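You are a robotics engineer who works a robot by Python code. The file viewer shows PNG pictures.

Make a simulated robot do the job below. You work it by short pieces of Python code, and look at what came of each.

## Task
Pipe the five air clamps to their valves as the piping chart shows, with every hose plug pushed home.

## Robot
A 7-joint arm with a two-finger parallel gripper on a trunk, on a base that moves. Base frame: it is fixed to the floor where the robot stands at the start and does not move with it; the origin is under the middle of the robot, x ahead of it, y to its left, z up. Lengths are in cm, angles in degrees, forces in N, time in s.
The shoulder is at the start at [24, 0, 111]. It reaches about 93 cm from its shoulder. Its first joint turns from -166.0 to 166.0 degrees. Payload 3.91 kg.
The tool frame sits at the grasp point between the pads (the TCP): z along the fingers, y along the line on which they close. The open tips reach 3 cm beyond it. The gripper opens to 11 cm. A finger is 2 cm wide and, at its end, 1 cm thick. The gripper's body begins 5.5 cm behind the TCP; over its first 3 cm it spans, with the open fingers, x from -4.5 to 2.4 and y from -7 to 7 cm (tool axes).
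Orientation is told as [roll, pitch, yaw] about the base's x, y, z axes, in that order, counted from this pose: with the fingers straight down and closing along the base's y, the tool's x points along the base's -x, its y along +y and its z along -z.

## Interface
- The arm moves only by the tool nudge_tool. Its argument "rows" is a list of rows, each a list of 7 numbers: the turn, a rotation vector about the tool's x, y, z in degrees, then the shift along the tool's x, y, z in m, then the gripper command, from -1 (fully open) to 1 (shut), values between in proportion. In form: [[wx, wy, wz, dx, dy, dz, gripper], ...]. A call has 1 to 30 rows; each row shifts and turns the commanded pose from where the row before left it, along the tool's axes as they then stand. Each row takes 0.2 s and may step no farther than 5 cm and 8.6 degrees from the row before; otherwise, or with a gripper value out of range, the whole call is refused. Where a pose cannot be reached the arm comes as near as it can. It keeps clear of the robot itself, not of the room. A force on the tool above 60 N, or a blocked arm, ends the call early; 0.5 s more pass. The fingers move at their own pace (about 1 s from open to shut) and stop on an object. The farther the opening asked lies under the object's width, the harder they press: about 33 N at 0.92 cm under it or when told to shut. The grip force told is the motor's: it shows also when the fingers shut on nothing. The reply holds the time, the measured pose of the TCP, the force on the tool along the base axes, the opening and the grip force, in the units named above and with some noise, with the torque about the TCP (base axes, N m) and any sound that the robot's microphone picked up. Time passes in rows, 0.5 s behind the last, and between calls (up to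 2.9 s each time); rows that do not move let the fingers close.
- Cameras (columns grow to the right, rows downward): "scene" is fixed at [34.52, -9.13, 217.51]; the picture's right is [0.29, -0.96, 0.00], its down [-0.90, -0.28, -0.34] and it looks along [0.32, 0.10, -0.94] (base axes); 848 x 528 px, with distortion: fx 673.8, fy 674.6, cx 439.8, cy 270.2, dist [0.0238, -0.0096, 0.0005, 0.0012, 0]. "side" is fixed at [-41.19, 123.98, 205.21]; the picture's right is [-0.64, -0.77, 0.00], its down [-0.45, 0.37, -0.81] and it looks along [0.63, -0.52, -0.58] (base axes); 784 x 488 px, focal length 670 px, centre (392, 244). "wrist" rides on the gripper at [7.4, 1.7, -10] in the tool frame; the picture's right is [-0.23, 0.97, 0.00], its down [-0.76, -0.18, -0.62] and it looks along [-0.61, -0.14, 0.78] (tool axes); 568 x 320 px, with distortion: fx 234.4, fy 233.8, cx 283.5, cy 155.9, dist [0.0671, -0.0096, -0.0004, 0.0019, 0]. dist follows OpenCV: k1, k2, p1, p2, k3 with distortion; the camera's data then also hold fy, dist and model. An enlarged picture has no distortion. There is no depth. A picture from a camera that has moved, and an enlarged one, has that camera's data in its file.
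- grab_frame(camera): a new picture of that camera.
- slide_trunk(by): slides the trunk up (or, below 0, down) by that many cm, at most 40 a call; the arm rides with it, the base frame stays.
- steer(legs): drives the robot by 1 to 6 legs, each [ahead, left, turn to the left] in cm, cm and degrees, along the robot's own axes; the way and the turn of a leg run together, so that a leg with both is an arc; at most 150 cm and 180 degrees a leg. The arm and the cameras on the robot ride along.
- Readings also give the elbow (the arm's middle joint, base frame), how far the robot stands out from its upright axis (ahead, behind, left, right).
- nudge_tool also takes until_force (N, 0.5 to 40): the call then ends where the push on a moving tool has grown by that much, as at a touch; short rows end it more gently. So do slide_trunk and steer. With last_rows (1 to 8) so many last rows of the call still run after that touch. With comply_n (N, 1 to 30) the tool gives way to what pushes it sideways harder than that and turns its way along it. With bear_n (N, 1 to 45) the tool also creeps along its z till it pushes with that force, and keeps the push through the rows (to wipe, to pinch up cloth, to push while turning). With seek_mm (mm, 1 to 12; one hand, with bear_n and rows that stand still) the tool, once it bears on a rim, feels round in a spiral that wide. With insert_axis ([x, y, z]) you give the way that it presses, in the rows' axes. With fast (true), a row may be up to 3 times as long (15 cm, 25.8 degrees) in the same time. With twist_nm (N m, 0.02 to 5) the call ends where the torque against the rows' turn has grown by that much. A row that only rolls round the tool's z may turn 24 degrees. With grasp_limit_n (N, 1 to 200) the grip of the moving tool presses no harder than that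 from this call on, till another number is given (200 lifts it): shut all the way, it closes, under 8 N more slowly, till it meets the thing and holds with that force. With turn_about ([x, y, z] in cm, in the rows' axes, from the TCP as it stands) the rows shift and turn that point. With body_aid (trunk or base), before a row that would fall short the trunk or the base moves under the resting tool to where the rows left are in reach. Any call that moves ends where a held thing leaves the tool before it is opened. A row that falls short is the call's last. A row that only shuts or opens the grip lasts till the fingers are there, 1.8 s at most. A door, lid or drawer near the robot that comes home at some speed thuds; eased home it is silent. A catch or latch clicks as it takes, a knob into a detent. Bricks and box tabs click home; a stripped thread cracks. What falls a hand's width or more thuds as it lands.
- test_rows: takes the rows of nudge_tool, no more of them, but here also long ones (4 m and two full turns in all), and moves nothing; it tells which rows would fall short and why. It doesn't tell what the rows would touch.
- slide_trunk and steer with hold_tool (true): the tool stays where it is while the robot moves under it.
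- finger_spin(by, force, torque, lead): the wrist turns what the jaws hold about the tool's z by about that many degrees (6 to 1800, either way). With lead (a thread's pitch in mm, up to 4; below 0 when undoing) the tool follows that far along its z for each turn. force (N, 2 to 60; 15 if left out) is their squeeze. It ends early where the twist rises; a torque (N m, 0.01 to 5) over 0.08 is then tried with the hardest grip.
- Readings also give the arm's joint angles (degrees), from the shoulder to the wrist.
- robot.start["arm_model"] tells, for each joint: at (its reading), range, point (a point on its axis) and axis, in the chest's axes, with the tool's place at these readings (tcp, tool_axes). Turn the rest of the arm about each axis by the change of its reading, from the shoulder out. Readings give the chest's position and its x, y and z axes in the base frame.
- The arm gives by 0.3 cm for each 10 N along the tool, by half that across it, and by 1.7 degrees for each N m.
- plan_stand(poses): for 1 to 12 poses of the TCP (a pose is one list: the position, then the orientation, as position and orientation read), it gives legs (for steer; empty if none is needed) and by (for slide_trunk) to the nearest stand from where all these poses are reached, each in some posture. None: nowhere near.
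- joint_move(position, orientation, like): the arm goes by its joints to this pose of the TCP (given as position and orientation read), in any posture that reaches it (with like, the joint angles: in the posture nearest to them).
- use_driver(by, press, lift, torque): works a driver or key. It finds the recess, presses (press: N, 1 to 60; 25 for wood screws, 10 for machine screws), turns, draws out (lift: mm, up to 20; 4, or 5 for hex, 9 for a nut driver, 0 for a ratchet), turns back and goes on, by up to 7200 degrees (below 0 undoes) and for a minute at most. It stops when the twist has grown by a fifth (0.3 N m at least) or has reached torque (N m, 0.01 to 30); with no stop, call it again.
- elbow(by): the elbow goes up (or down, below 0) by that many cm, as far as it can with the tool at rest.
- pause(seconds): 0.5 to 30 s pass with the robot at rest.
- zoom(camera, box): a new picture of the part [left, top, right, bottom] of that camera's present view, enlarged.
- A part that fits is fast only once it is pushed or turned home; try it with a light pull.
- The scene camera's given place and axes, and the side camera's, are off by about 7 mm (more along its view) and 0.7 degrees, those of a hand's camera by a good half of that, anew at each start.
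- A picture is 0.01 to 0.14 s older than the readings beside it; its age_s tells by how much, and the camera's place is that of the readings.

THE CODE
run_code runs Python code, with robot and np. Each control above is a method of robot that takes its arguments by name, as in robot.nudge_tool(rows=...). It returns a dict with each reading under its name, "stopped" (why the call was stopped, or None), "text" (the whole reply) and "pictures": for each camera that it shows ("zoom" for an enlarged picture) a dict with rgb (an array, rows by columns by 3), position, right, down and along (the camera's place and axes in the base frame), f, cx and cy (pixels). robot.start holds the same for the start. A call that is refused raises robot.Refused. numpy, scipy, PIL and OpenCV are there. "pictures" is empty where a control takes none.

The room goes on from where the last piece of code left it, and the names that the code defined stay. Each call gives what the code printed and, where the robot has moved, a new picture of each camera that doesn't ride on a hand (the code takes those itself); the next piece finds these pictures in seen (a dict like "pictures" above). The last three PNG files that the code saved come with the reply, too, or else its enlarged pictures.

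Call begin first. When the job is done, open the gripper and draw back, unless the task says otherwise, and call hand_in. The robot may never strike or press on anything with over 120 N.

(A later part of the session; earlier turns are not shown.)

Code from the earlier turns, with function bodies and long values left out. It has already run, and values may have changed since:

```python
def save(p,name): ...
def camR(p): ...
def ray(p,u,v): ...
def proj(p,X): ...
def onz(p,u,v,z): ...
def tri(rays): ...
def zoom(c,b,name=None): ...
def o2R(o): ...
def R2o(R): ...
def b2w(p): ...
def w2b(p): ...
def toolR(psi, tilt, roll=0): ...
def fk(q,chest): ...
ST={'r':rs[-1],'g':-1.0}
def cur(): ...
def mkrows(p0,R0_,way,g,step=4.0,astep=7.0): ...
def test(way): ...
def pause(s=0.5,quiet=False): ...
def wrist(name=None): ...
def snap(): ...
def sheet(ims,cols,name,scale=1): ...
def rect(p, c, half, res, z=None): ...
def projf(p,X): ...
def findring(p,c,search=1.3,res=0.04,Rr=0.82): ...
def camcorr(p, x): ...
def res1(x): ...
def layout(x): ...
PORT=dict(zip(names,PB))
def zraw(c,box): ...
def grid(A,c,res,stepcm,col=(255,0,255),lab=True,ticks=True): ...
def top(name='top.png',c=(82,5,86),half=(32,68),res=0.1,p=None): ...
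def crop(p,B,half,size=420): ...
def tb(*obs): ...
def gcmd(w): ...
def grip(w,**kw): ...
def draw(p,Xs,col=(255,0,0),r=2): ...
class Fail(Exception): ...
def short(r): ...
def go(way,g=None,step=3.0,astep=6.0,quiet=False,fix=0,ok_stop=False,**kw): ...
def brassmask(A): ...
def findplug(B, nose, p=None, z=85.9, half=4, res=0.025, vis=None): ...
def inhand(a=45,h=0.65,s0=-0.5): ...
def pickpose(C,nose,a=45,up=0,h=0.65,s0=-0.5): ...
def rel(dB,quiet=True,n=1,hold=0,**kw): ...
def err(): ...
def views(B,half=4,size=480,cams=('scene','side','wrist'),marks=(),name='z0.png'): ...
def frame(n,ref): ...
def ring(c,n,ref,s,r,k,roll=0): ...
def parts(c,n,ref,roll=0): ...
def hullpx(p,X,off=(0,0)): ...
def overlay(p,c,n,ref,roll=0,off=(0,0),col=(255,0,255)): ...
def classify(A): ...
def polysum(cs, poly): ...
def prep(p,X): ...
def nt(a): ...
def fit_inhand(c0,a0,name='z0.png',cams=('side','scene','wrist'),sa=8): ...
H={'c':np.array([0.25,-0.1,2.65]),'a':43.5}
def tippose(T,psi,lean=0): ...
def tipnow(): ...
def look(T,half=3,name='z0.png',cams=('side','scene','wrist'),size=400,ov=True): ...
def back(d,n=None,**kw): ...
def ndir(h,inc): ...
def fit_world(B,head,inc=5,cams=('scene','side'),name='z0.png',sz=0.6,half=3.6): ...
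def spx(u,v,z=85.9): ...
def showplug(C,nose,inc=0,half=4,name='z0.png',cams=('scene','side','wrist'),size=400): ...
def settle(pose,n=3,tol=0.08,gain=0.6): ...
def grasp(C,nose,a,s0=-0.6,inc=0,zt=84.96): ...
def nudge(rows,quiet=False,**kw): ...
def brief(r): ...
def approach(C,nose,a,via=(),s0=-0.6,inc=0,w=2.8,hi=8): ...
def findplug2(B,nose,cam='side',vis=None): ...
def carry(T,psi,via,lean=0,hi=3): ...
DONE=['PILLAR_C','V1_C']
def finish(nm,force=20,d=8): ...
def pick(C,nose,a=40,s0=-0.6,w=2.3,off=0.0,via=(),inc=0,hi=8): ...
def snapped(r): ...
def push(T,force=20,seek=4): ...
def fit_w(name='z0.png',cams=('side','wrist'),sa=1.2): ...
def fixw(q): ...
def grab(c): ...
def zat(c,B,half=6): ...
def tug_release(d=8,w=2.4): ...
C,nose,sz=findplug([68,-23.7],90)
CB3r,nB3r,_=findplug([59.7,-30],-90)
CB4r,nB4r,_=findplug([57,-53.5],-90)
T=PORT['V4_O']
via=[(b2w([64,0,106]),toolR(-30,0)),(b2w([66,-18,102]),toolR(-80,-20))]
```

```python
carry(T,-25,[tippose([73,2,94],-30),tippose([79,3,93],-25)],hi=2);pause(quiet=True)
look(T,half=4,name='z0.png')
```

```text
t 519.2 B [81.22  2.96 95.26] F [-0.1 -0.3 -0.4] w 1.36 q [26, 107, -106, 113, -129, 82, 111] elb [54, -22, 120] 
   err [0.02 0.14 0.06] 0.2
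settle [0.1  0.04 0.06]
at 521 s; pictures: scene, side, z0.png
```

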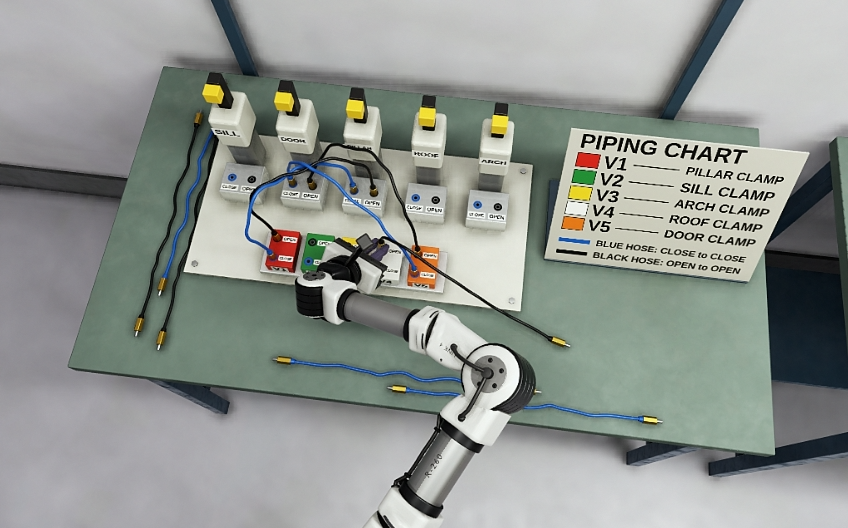

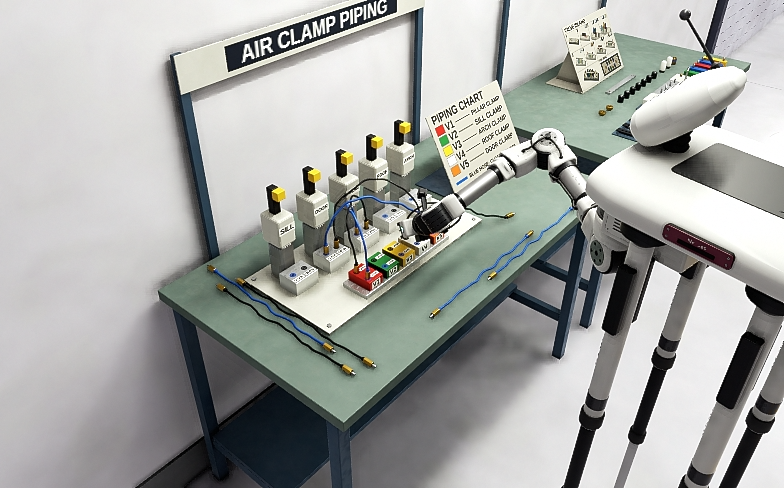

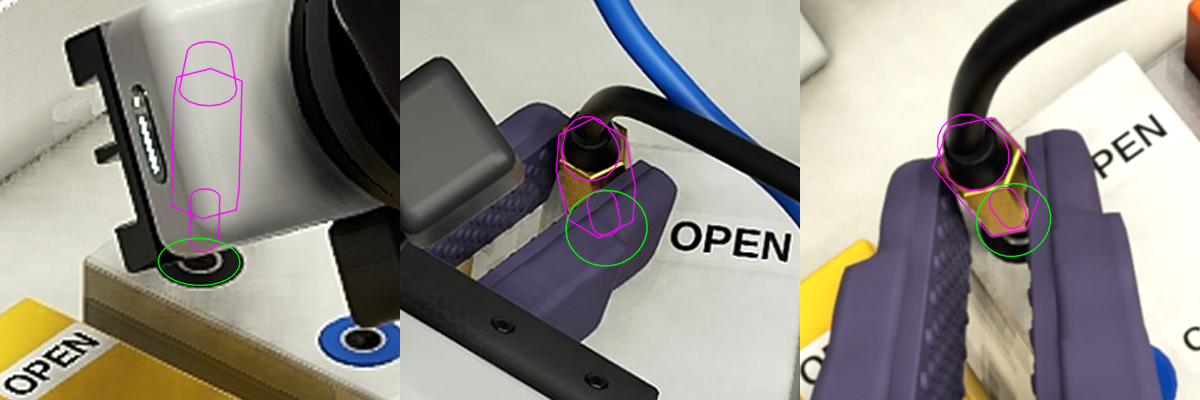

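```python
rel([0.06,0.03,0])
finish('V4_O')
go([(b2w([68,8,104]),toolR(-10,30)),(b2w([64,16,108]),toolR(30,0))])
V=[];C,nose,sz=findplug(spx(560,342)[:2],-115,vis=V);print(C,nose,sz)
C_,n_,i_=fit_world(C,nose,name='z1.png')
```

```text
touch: tip-port [-0.02 -0.05 -0.65] F [-2.1 -1.1  2.7]
['heard: snap']
after: tip-port [-0.08 -0.03 -1.13] ori [0.4, 50.6, 165.1] F [-1.9 -1.6  5.5]
tug Fz -7.4 dz 0.0
t 537.9 B [75.75  5.54 98.89] F [-0.2  0.1  1. ] w 2.34 q [26, 110, -100, 122, -124, 90, 115] elb [53, -21, 123] 
t 541.2 B [ 63.97  16.12 108.01] F [-0.8  0.5 -0.7] w 2.34 q [20, 106, -75, 107, -70, 99, 50] elb [55, -18, 122] 
   err [ 0.03 -0.12 -0.01] 0.55
[ 70.19 -35.09  85.9 ] -104.25 (np.float64(1.49), np.float64(2.68))
plug [ 70.17 -35.09  85.9 ] head -103.6 inc 1.1 roll -1 J -6.08
at 541 s; pictures: scene, side, z0.png, z1.png
```

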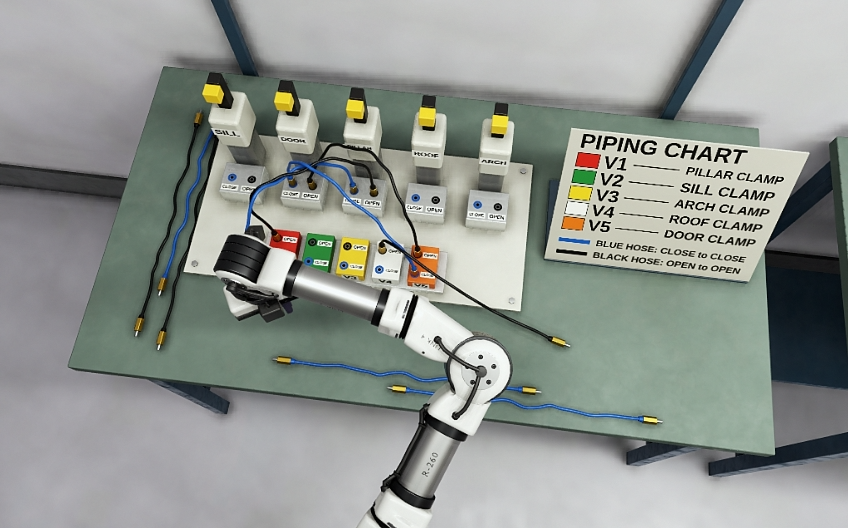

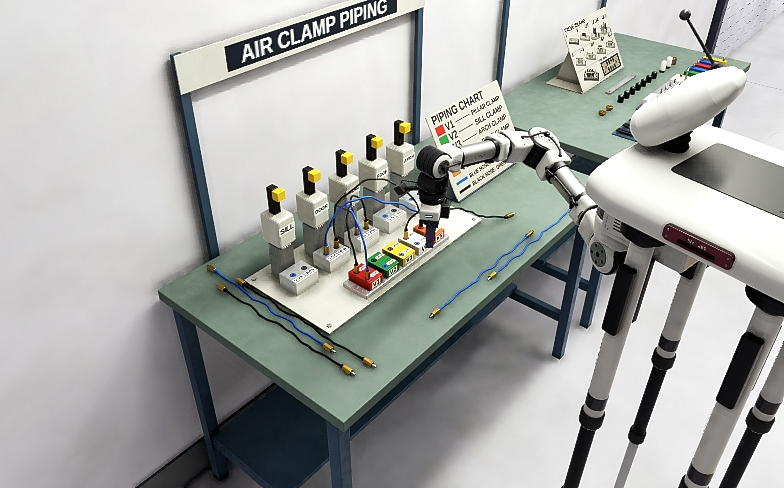

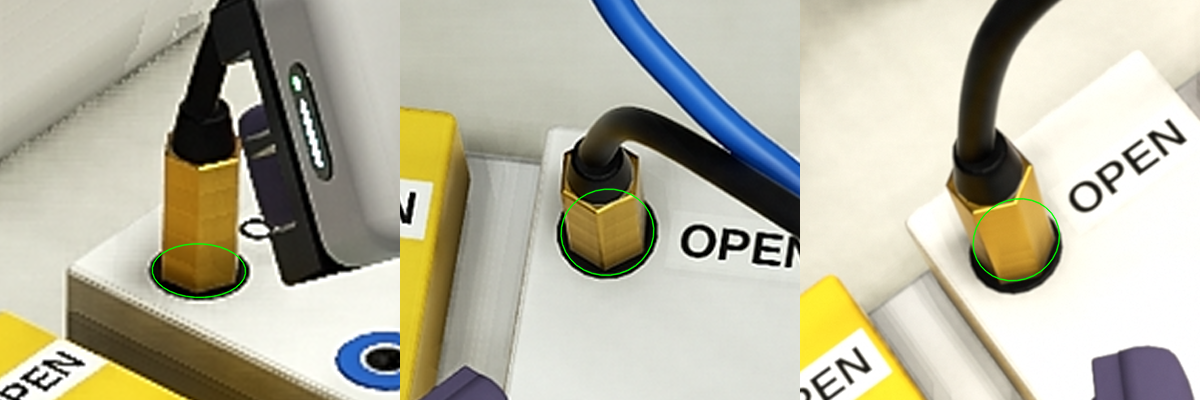

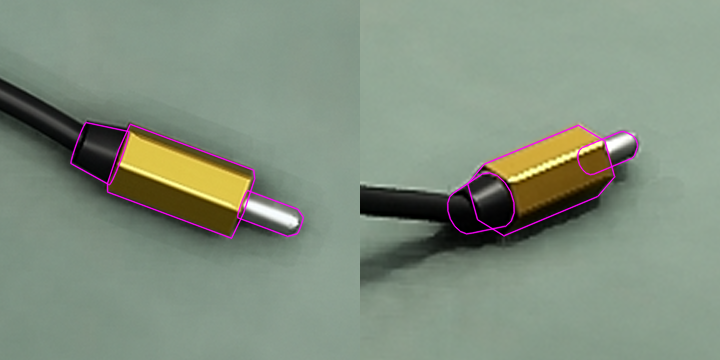

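```python
CK,nK=C.copy(),nose
C,nose=CB3r,nB3r
T=PORT['V4_C']
pick(C,nose,40,w=2.2,off=0.15,via=[(b2w([62,-10,106]),toolR(80,-10))])
go([(b2w([62,-25,99]),toolR(88,0)),tippose([66,-17,95],70)],step=2.5);pause(quiet=True)
c,a=fit_inhand(H['c'],H['a'],cams=('side','wrist'),name='z1.png',sa=2)
H['c'],H['a']=c*[1,0,1]+[0,-0.05,0],a
carry(T,15,[tippose([71,-6,95],45),tippose([74,1,94],20)],hi=2);pause(quiet=True)
look(T)
```

```text
t 546.9 B [ 59.69 -28.11  89.29] F [ 0.8  1.1 -0.1] w 2.15 q [66, 104, -108, 128, -115, 98, -37] elb [35, -37, 119] 
   err [ 0.2  -0.18  0.1 ] 0.35
settle [ 0.06 -0.06 -0.07]
corner z 84.93 stopped
t 551.3 B [ 59.82 -28.18  87.97] F [-0.1 -0.3 -0. ] w 1.36 q [65, 103, -110, 127, -116, 98, -37] elb [36, -37, 118] 
nominal in hand {'c': array([-0.01, -0.1 ,  2.79]), 'a': 40}
t 557.8 B [ 65.28 -18.85  99.26] F [-0.3  0.2 -0.1] w 1.36 q [82, 75, -77, 111, -60, 77, -54] elb [26, -39, 103] 
   err [ 0.06 -0.18  0.04] 0.21
inhand c [ 0.18 -0.01  2.69] a 40.8 roll -1 offs [-0.17 -0.12] J -3.18
t 562.8 B [77.04  1.57 95.34] F [ 0.2 -0.5  0.1] w 1.36 q [51, 81, -90, 127, -137, 66, 57] elb [44, -33, 105] 
   err [-0.01 -0.    0.11] 0.29
settle [-0.01 -0.   -0.04]
at 564 s; pictures: scene, side, z1.png, z0.png
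```

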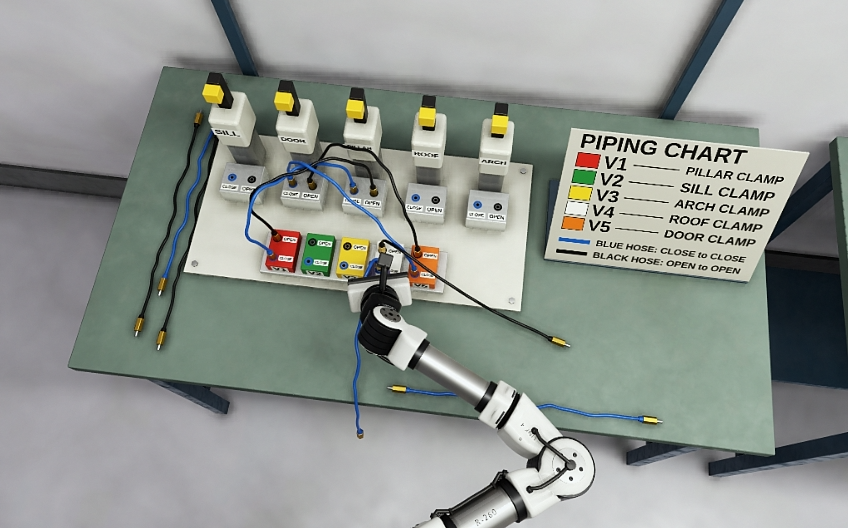

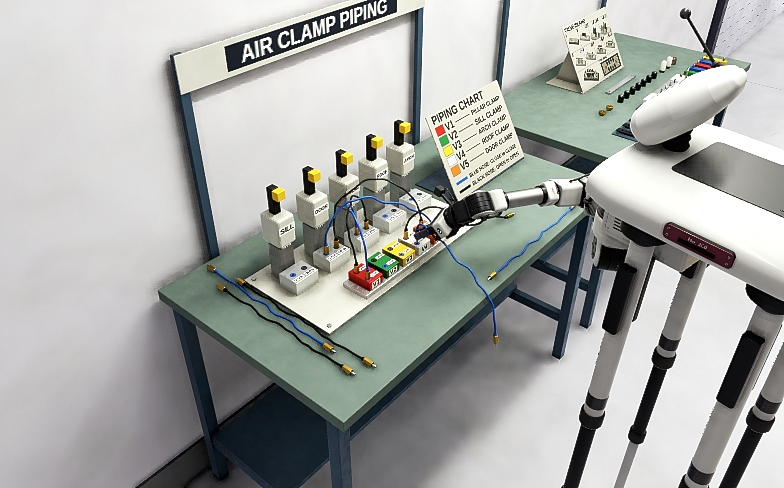

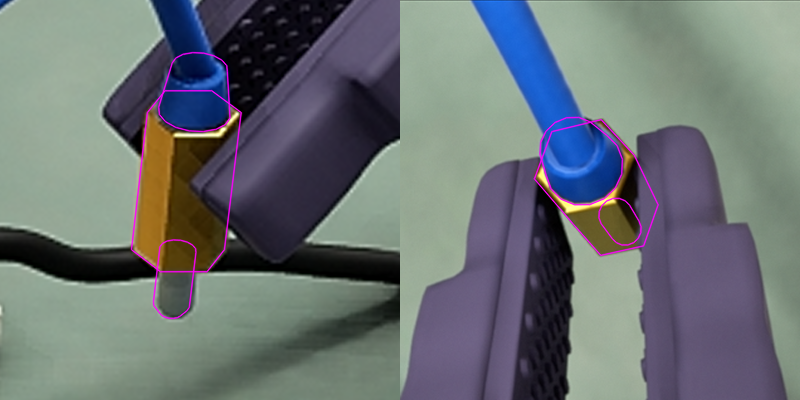

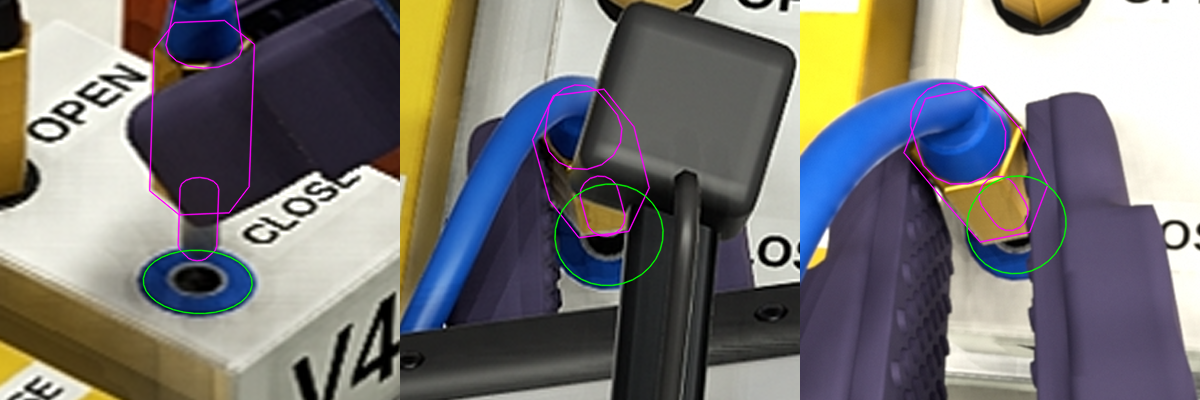

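```python
way=[tippose([76,2,96],20),tippose([72,2,101],60),(b2w([72,2,114]),toolR(95,10)),(b2w([72,6,126]),toolR(95,-10))]
print(test(way+[(b2w([72,18,124]),toolR(95,-10)),(b2w([72,12,108]),toolR(95,0))])['text'])
go(way,step=2,until_force=6);pause(1.5,quiet=True)
```

```text
would fall short: row 4, 5 (row 4: joint 2, 6 at its end (1 is at the shoulder); short by 1.1 cm and 2.0 degrees; another posture of the arm reaches the last pose; with body_aid the robot looks for a place from which the rows are in reach)
t 581.3 B [ 72.11   5.6  124.82] F [-0.2 -0.6  0.2] w 1.36 q [22, 124, -76, 78, -64, 115, -42] elb [51, -17, 132] 
    ['out of reach, approached as far as the arm can: row 26 (row 26: joint 2, 6 at its end (1 is at the shoulder); short by 0.7 cm and 1.0 degrees)']
Traceback (most recent call last):
  File "code66", line 4, in <module>
    go(way,step=2,until_force=6);pause(1.5,quiet=True)
    ~~^^^^^^^^^^^^^^^^^^^^^^^^^^
  File "code13", line 16, in go
    if short(r): brief(r); raise Fail('short')
                           ^^^^^^^^^^^^^^^^^^^
Fail: short
at 581 s; pictures: scene, side
```

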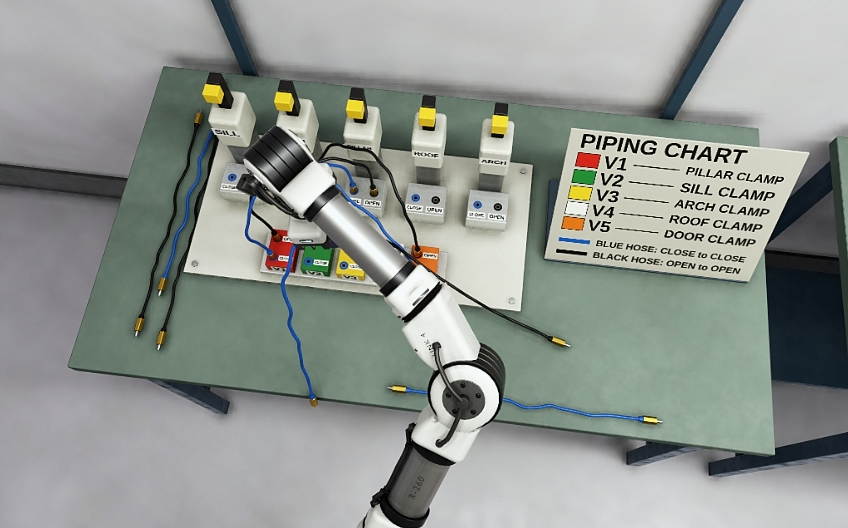

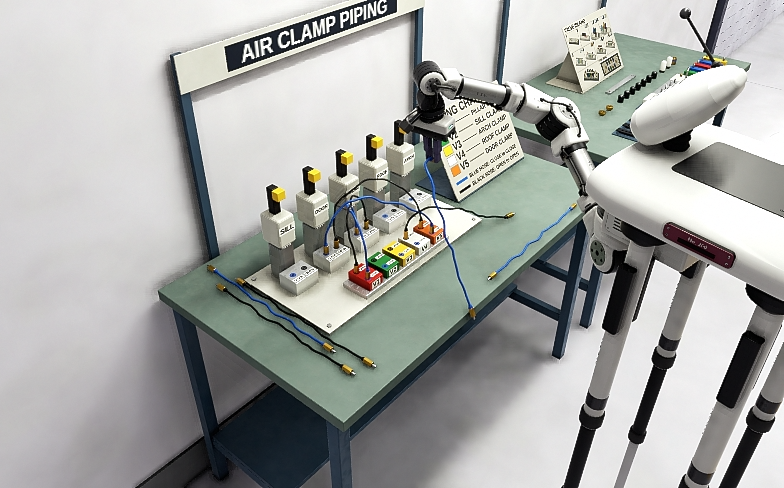

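```python
way=[(b2w([76,6,124]),toolR(95,5)),(b2w([84,8,126]),toolR(95,12))]
t=test(way)['text'];print(t)
if 'every row' in t:
    go(way,step=1.5,until_force=6);pause(1.5,quiet=True)
```

```text
every row is in reach
t 586.7 B [ 84.03   8.2  126.45] F [-0.  -0.2 -0.4] w 1.36 q [2, 118, -79, 35, -68, 113, -62] elb [55, -8, 129] 
   err [-0.03 -0.2  -0.45] 0.22
at 588 s; pictures: scene, side
```

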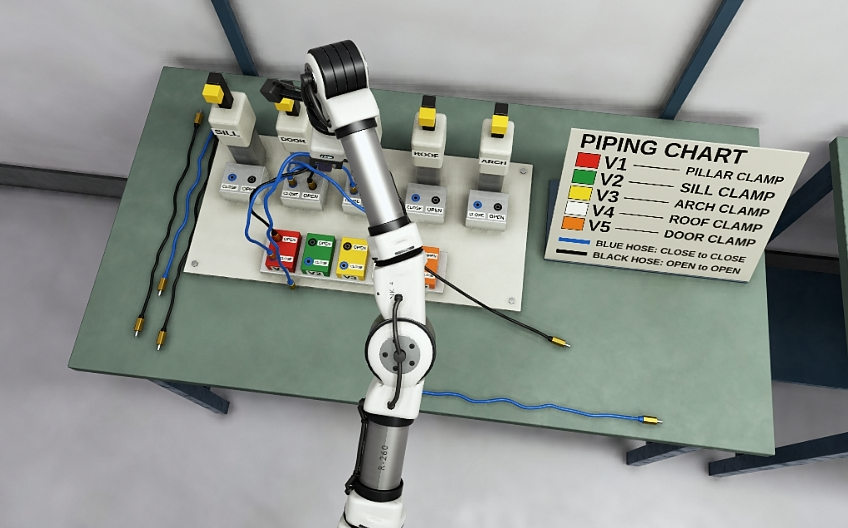

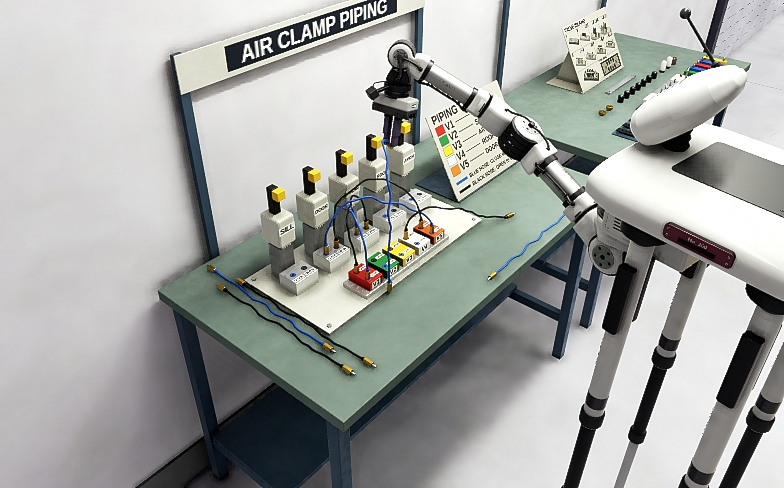

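```python
way=[(b2w([77,8,127]),toolR(95,12)),(b2w([78,26,127]),toolR(95,12))]
t=test(way)['text'];print(t)
if 'every row' in t:
    go(way,step=1.0,until_force=6);pause(2,quiet=True)
views(np.array([70,36,88.]),12,size=450,cams=('scene','side'),name='z1.png');
```

```text
every row is in reach
t 598.8 B [ 77.91  25.82 126.89] F [0.1 1.  0.1] w 1.36 q [-13, 120, -81, 39, -67, 110, -44] elb [54, 1, 129] 
   err [0.09 0.18 0.11] 0.34
at 601 s; pictures: scene, side, z1.png
```

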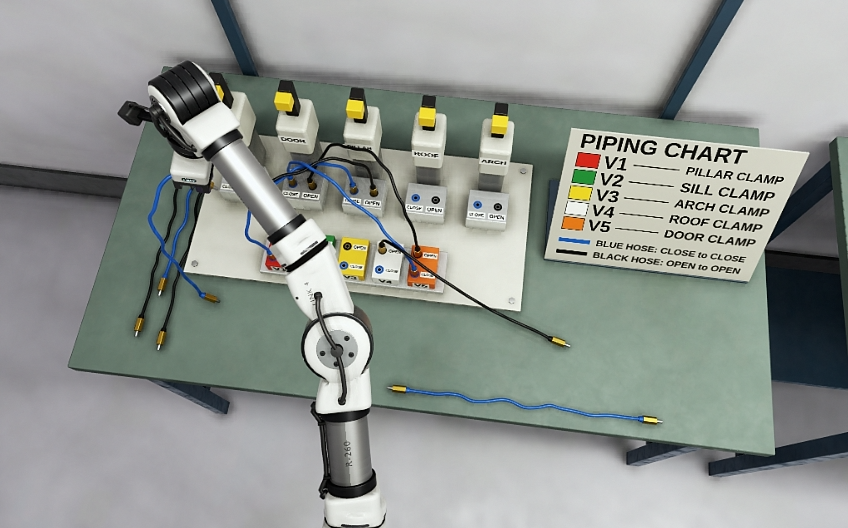

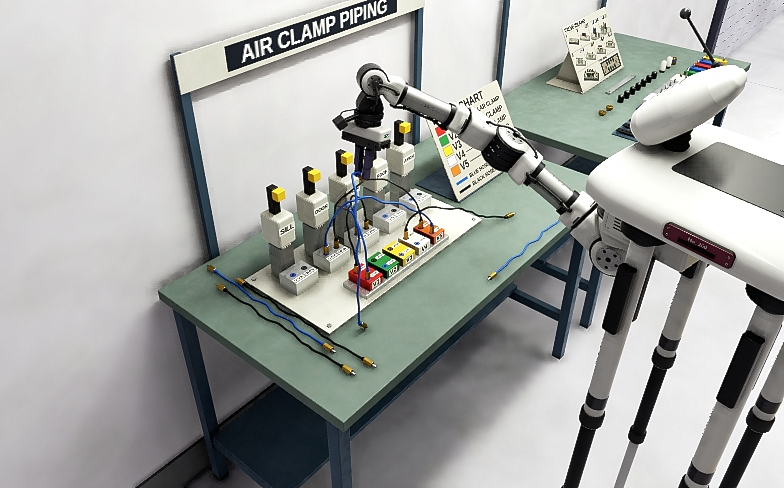

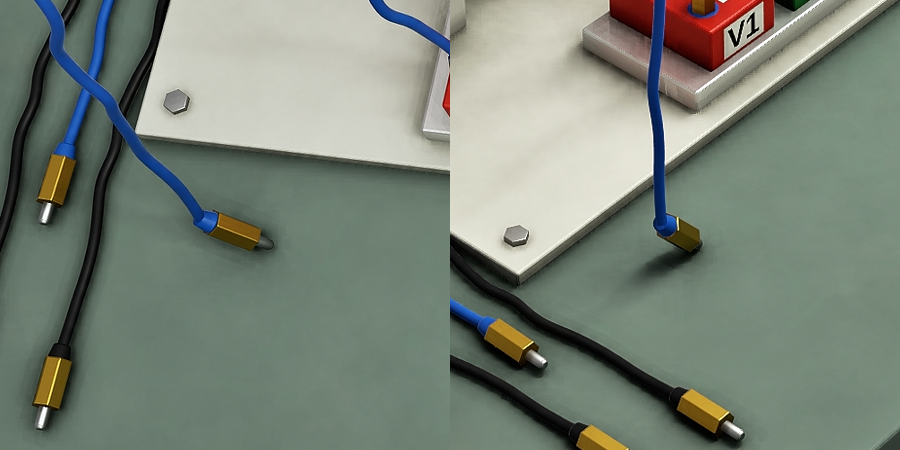

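```python
way=[(b2w([76,16,126]),toolR(95,12)),(b2w([73,8,118]),toolR(95,12)),(b2w([72,2,108]),toolR(92,20))]
t=test(way)['text'];print(t)
if 'every row' in t:
    go(way,step=1.2,until_force=6);pause(1,quiet=True)
views(np.array([70,32,88.]),12,size=450,cams=('scene','side'),name='z1.png');
```

```text
every row is in reach
t 614.7 B [ 72.02   2.01 108.04] F [-0.2 -0.9 -0.3] w 1.36 q [42, 98, -73, 101, -66, 89, -39] elb [48, -30, 118] 
   err [-0.02 -0.01 -0.04] 0.4
at 616 s; pictures: scene, side, z1.png
```

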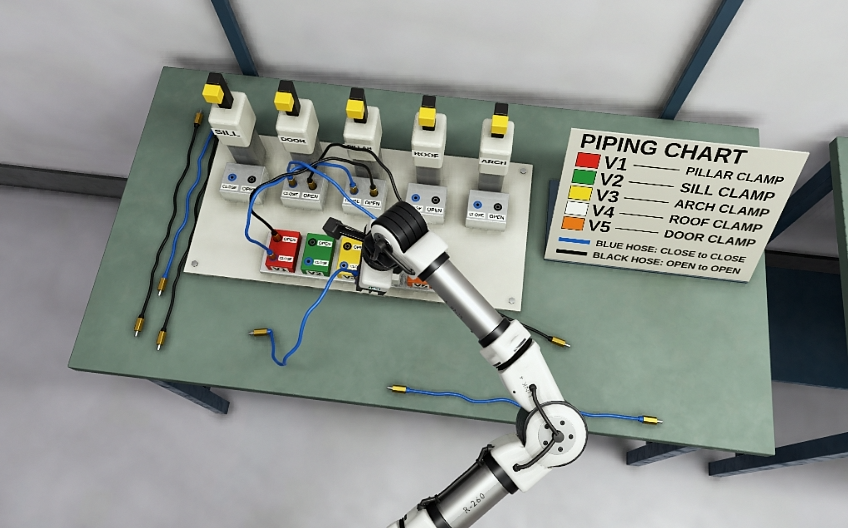

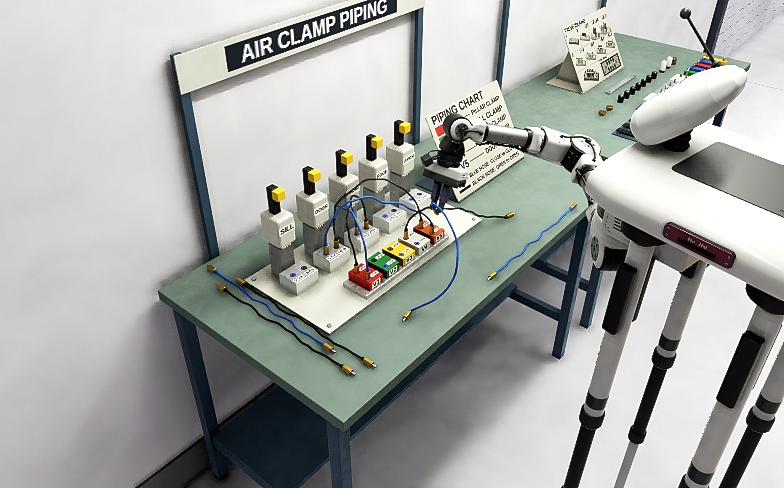

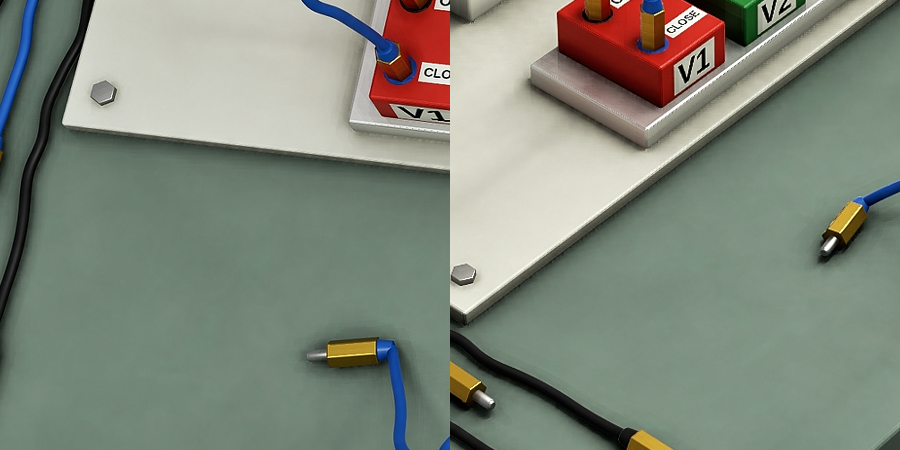

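```python
way=[tippose([75,2,99],70),tippose([77,2,95],45)]
go(way,step=1.2,until_force=6);pause(0.5,quiet=True)
c,a=fit_inhand(H['c'],H['a'],cams=('side','wrist'),name='z1.png',sa=3)
```

```text
t 620.4 B [75.54  0.46 99.16] F [ 0.3  0.  -0.1] w 1.36 q [59, 82, -83, 122, -100, 51, 9] elb [40, -36, 106] 
   err [-0.03 -0.02 -0.04] 0.42
inhand c [2.   0.71 2.87] a 39.1 roll 54 offs [0.62 0.74] J -4.39
at 621 s; pictures: scene, side, z1.png
```

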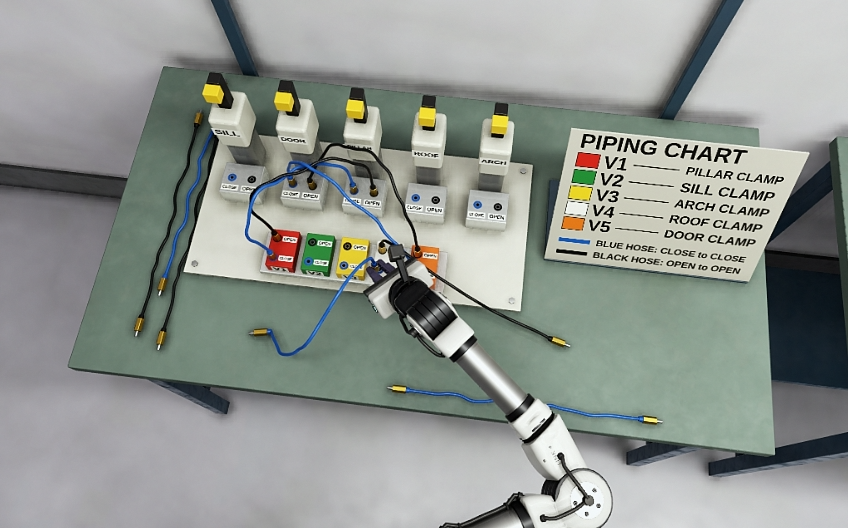

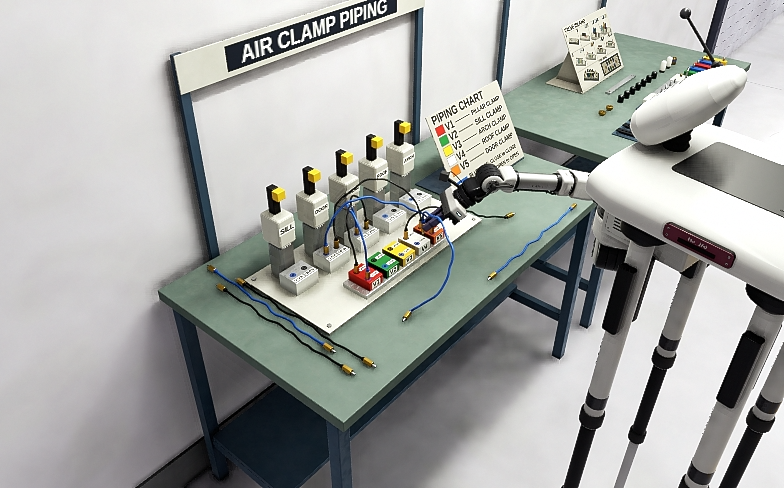

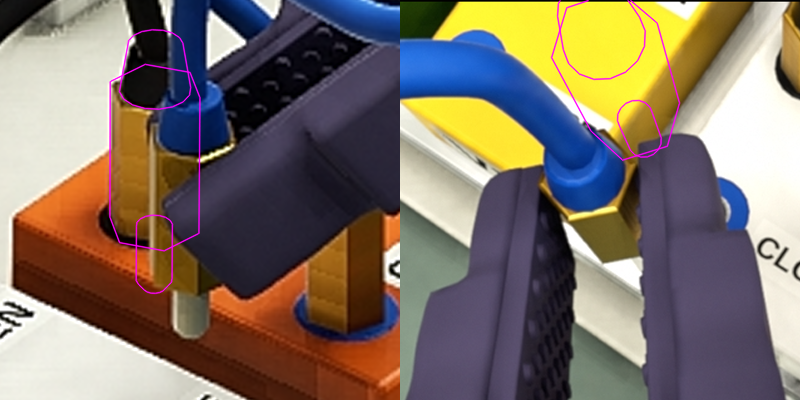

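```python
carry(T,30,[],hi=2);pause(quiet=True)
look(T)
```

```text
t 623.0 B [77.2   1.16 95.38] F [ 0.5  0.  -0.7] w 1.36 q [55, 79, -88, 124, -124, 55, 34] elb [42, -35, 104] 
   err [ 0.05 -0.11  0.07] 0.3
settle [ 0.02 -0.02  0.04]
at 625 s; pictures: scene, side, z0.png
```

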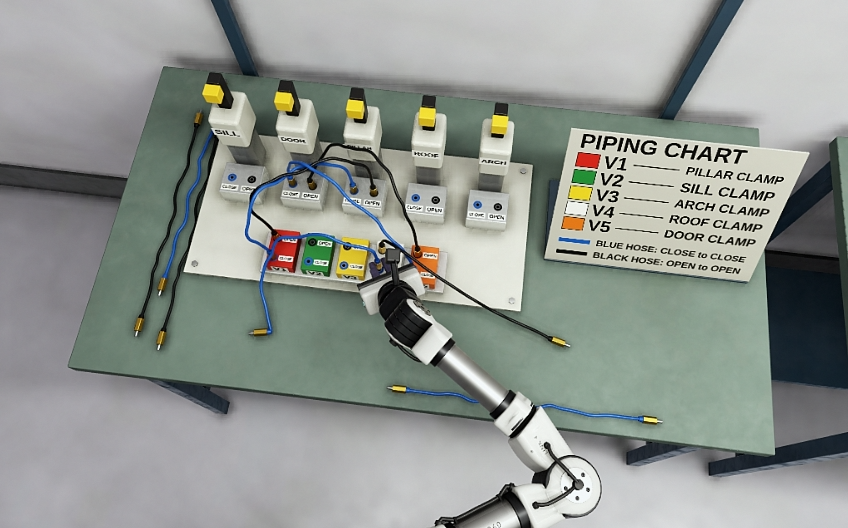

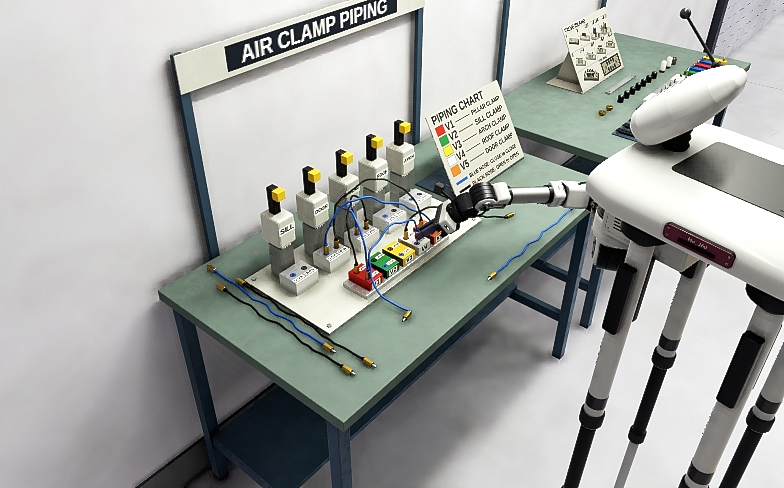

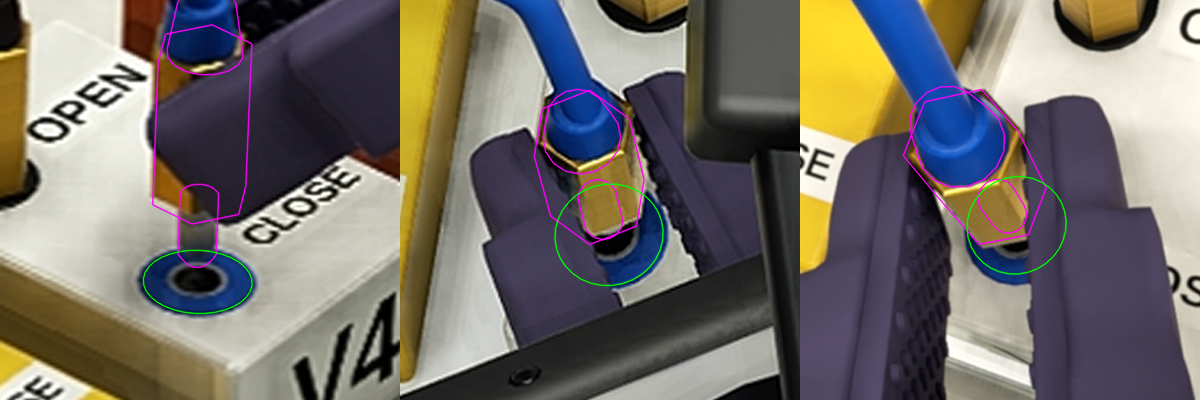

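```python
finish('V4_C')
go((b2w([66,-16,108]),toolR(45,10)));pause(4,quiet=True)
V=[];C,nose,sz=findplug(spx(259,332)[:2],100,vis=V);print(C,nose,sz)
views(np.array([72,16,92.]),17,size=520,cams=('scene','side'),name='z1.png');
```

```text
touch: tip-port [ 0.01 -0.   -0.85] F [-2.8 -0.6 -0.4]
['heard: snap']
after: tip-port [ 0.03  0.06 -1.27] ori [0.0, 50.2, -139.5] F [-1.6  1.5  3.8]
tug Fz -5.4 dz 0.02
t 639.7 B [72.02 -2.24 99.  ] F [0.4 0.9 0.3] w 2.35 q [65, 80, -84, 132, -117, 57, 32] elb [36, -38, 106] 
t 641.9 B [ 65.96 -15.86 108.2 ] F [ 0.8  0.2 -0.2] w 2.35 q [68, 102, -71, 114, -70, 92, -6] elb [34, -38, 120] 
   err [ 0.04 -0.14 -0.2 ] 0.33
Traceback (most recent call last):
  File "code72", line 4, in <module>
    V=[];C,nose,sz=findplug(spx(259,332)[:2],100,vis=V);print(C,nose,sz)
                   ~~~~~~~~^^^^^^^^^^^^^^^^^^^^^^^^^^^^
  File "code13", line 38, in findplug
    if not cand: raise Fail('no plug')
                 ^^^^^^^^^^^^^^^^^^^^^
Fail: no plug
at 646 s; pictures: scene, side, z0.png
```

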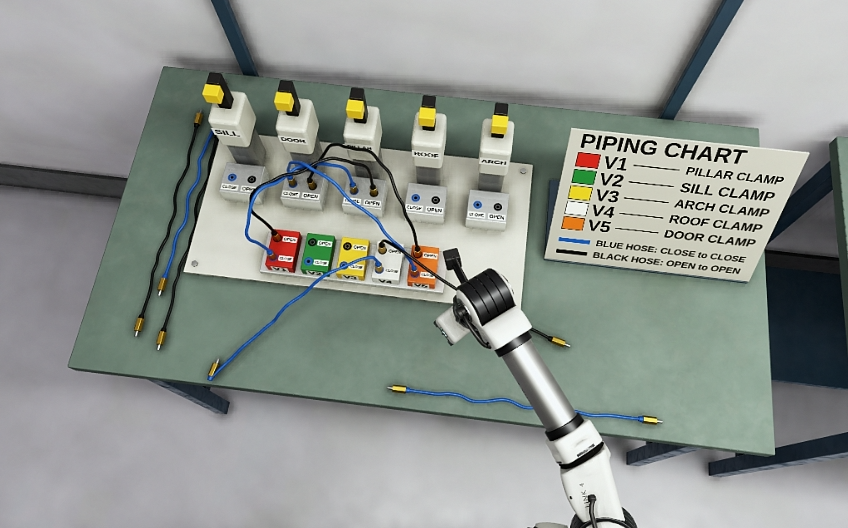

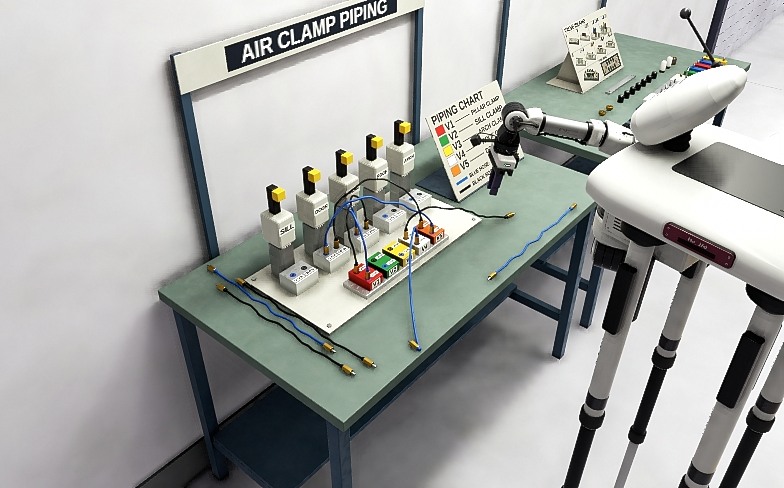

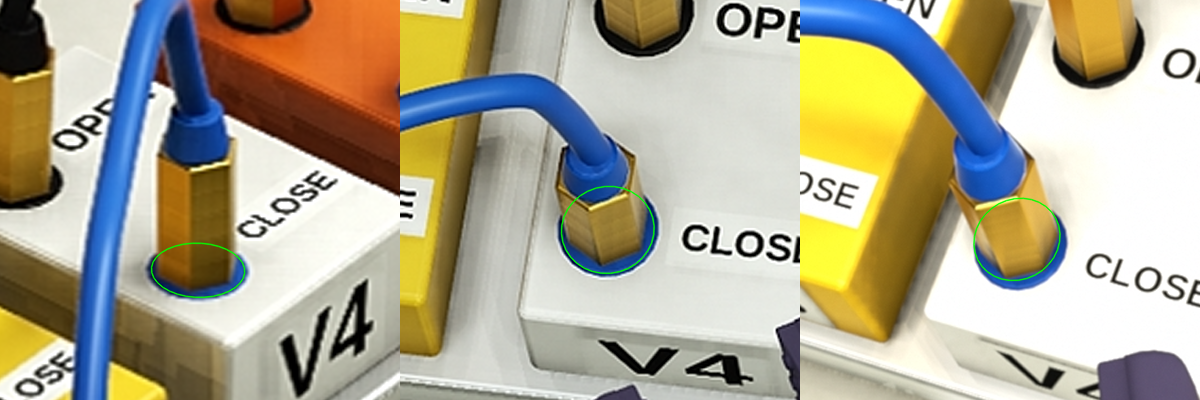

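```python
V=[];C,nose,sz=findplug(spx(214,368)[:2],-15,vis=V);print(C,nose,sz)
C_,n_,i_=fit_world(C,nose,name='z1.png',half=5)
top(c=(57,30,85.9),half=(7,10),res=0.025)
```

```text
[55.99 31.92 85.9 ] -18.5 (np.float64(1.41), np.float64(2.75))
plug [55.9  31.79 85.92] head -10.6 inc -3.5 roll 2 J -5.72
at 646 s; pictures: z1.png, top.png
```

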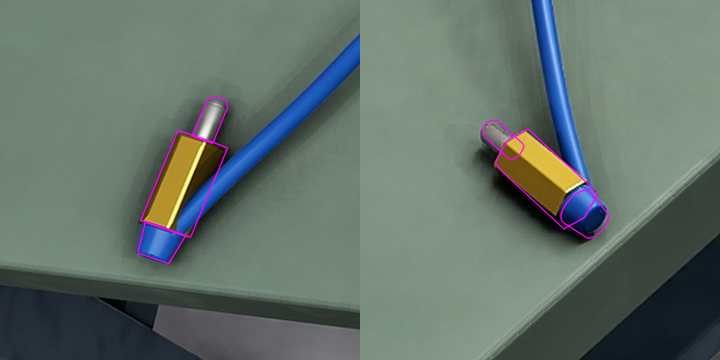

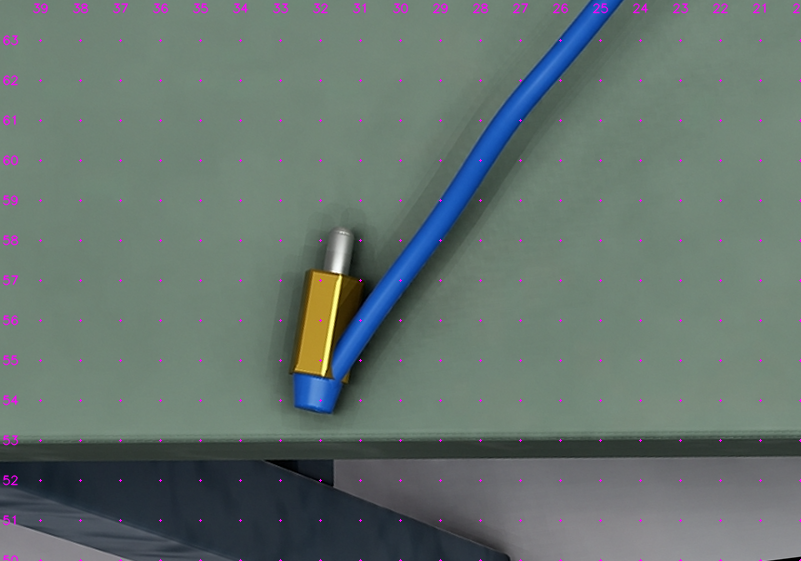

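```python
C=np.array([55.92,31.82,85.9]);nose=-10.0
def nosepose(C,h,up=0,lat=0): return b2w(np.array([C[0],C[1],85.2+3+up])+2.45*ndir(h,0)+lat*ndir(h+90,0)),toolR(h,0)
C2=np.array([60.7,38.3,85.9]);h2=140
way=[(b2w([62,10,108]),toolR(10,0)),(b2w([59,31,104]),toolR(nose,0)),nosepose(C,nose,4,0.25)]
print(test(way+[nosepose(C,nose),nosepose((C+C2)/2,65,3),nosepose(C2,h2)])['text'])
go(way,g=gcmd(1.6),quiet=True);go(nosepose(C,nose,1.4,0.25),step=1,until_force=5);print(settle(nosepose(C,nose,1.4,0.25),tol=0.12))
pause(quiet=True);showplug(C,nose,half=4.5)
```

```text
every row is in reach
t 651.9 B [58.51 31.47 89.57] F [-0.5  0.9  0.4] w 1.52 q [-4, 98, -98, 104, -84, 80, 107] elb [60, -4, 116] 
   err [-0.13  0.17  0.03] 0.37
[0.02 0.09 0.07]
at 653 s; pictures: scene, side, z0.png
```

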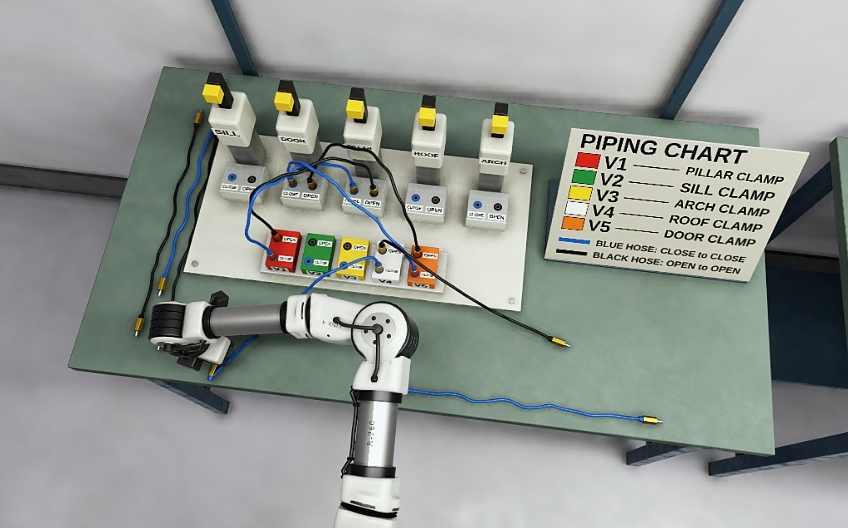

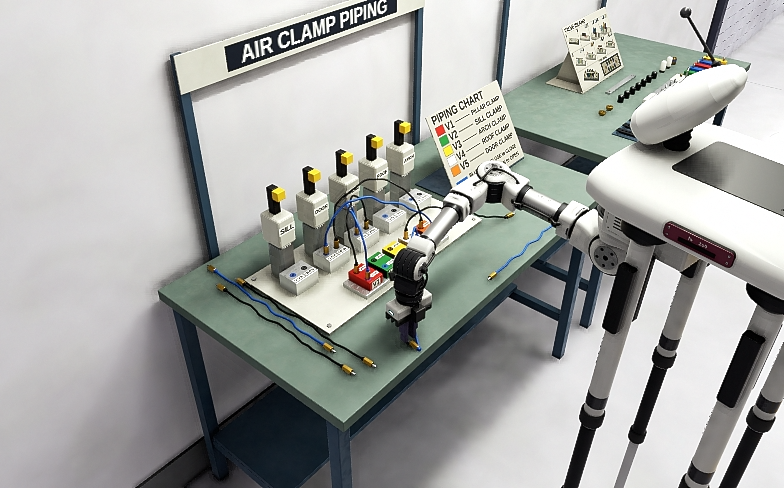

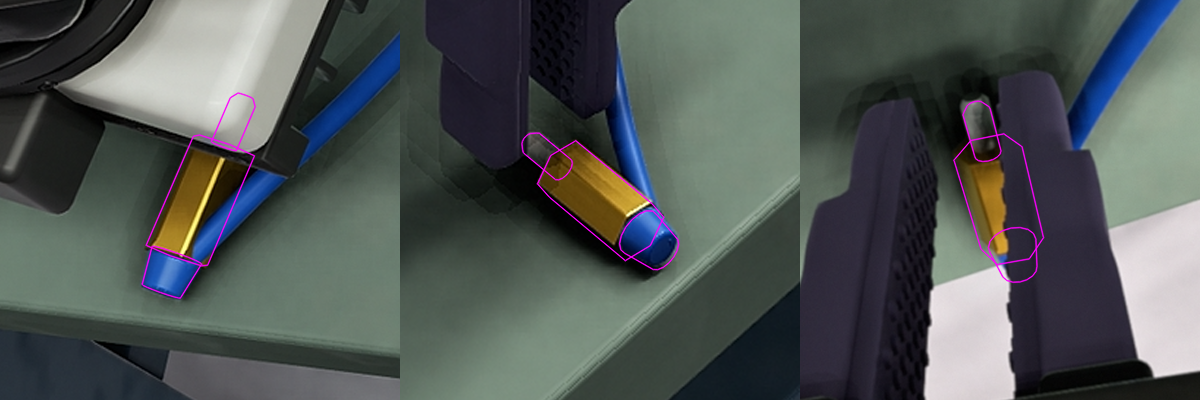

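```python
r=rel([0,0,-2.0],n=13,until_force=3,quiet=False);zt=cur()[0][2]
rel([0,0,0.05]);r=grip(0)
if not 0.35<r['width']<0.75: raise Fail('width')
rel([0,0,2.5],n=3)
go([nosepose((C+C2)/2+[1,0,0],65,3),nosepose(C2,h2,2)],step=1.5,until_force=6)
showplug(C2+[0,0,2],h2,half=4.5,name='z1.png')
rel([0,0,-2.6],n=16,until_force=3,quiet=False);rel([0,0,0.06])
grip(1.6);rel([0,0,8],n=5);
go([(b2w([60,25,106]),toolR(70,0)),(b2w([64,-10,108]),toolR(40,10))],quiet=True);pause(2,quiet=True)
V=[];C,nose,sz=findplug(C2[:2],h2,vis=V);print(C,nose,sz);sheet(V,1,'z0.png')
```

```text
t 655.7 B [58.23 31.63 88.6 ] F [-0.4 -0.2  0.8] w 1.52 q [-5, 98, -99, 104, -85, 79, 108] elb [59, -4, 116] STOP:stopped in row 10: the force on the tool changed by as much as was asked; the commanded po
t 657.0 B [58.41 31.67 88.55] F [-0.  -0.4  0.4] w 0.45 q [-5, 98, -99, 104, -85, 79, 108] elb [59, -4, 116] 
t 663.7 B [58.85 40.01 90.26] F [-0.4 -0.2 -0.7] w 0.45 q [-17, 94, -95, 89, -86, 85, -44] elb [59, 4, 114] 
   err [-0.03 -0.14 -0.06] 0.73
t 667.2 B [58.75 39.8  88.65] F [0.4 1.7 1. ] w 0.45 q [-17, 93, -96, 89, -88, 83, -44] elb [59, 3, 113] STOP:stopped in row 13: the force on the tool changed by as much as was asked; the commanded po
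t 668.2 B [58.78 39.81 88.64] F [ 0.1 -0.   0.4] w 1.56 q [-17, 93, -96, 89, -87, 84, -44] elb [59, 4, 113] 
[60.36 38.55 85.9 ] 140.25 (np.float64(1.47), np.float64(2.7))
at 677 s; pictures: scene, side, z1.png, z0.png
```

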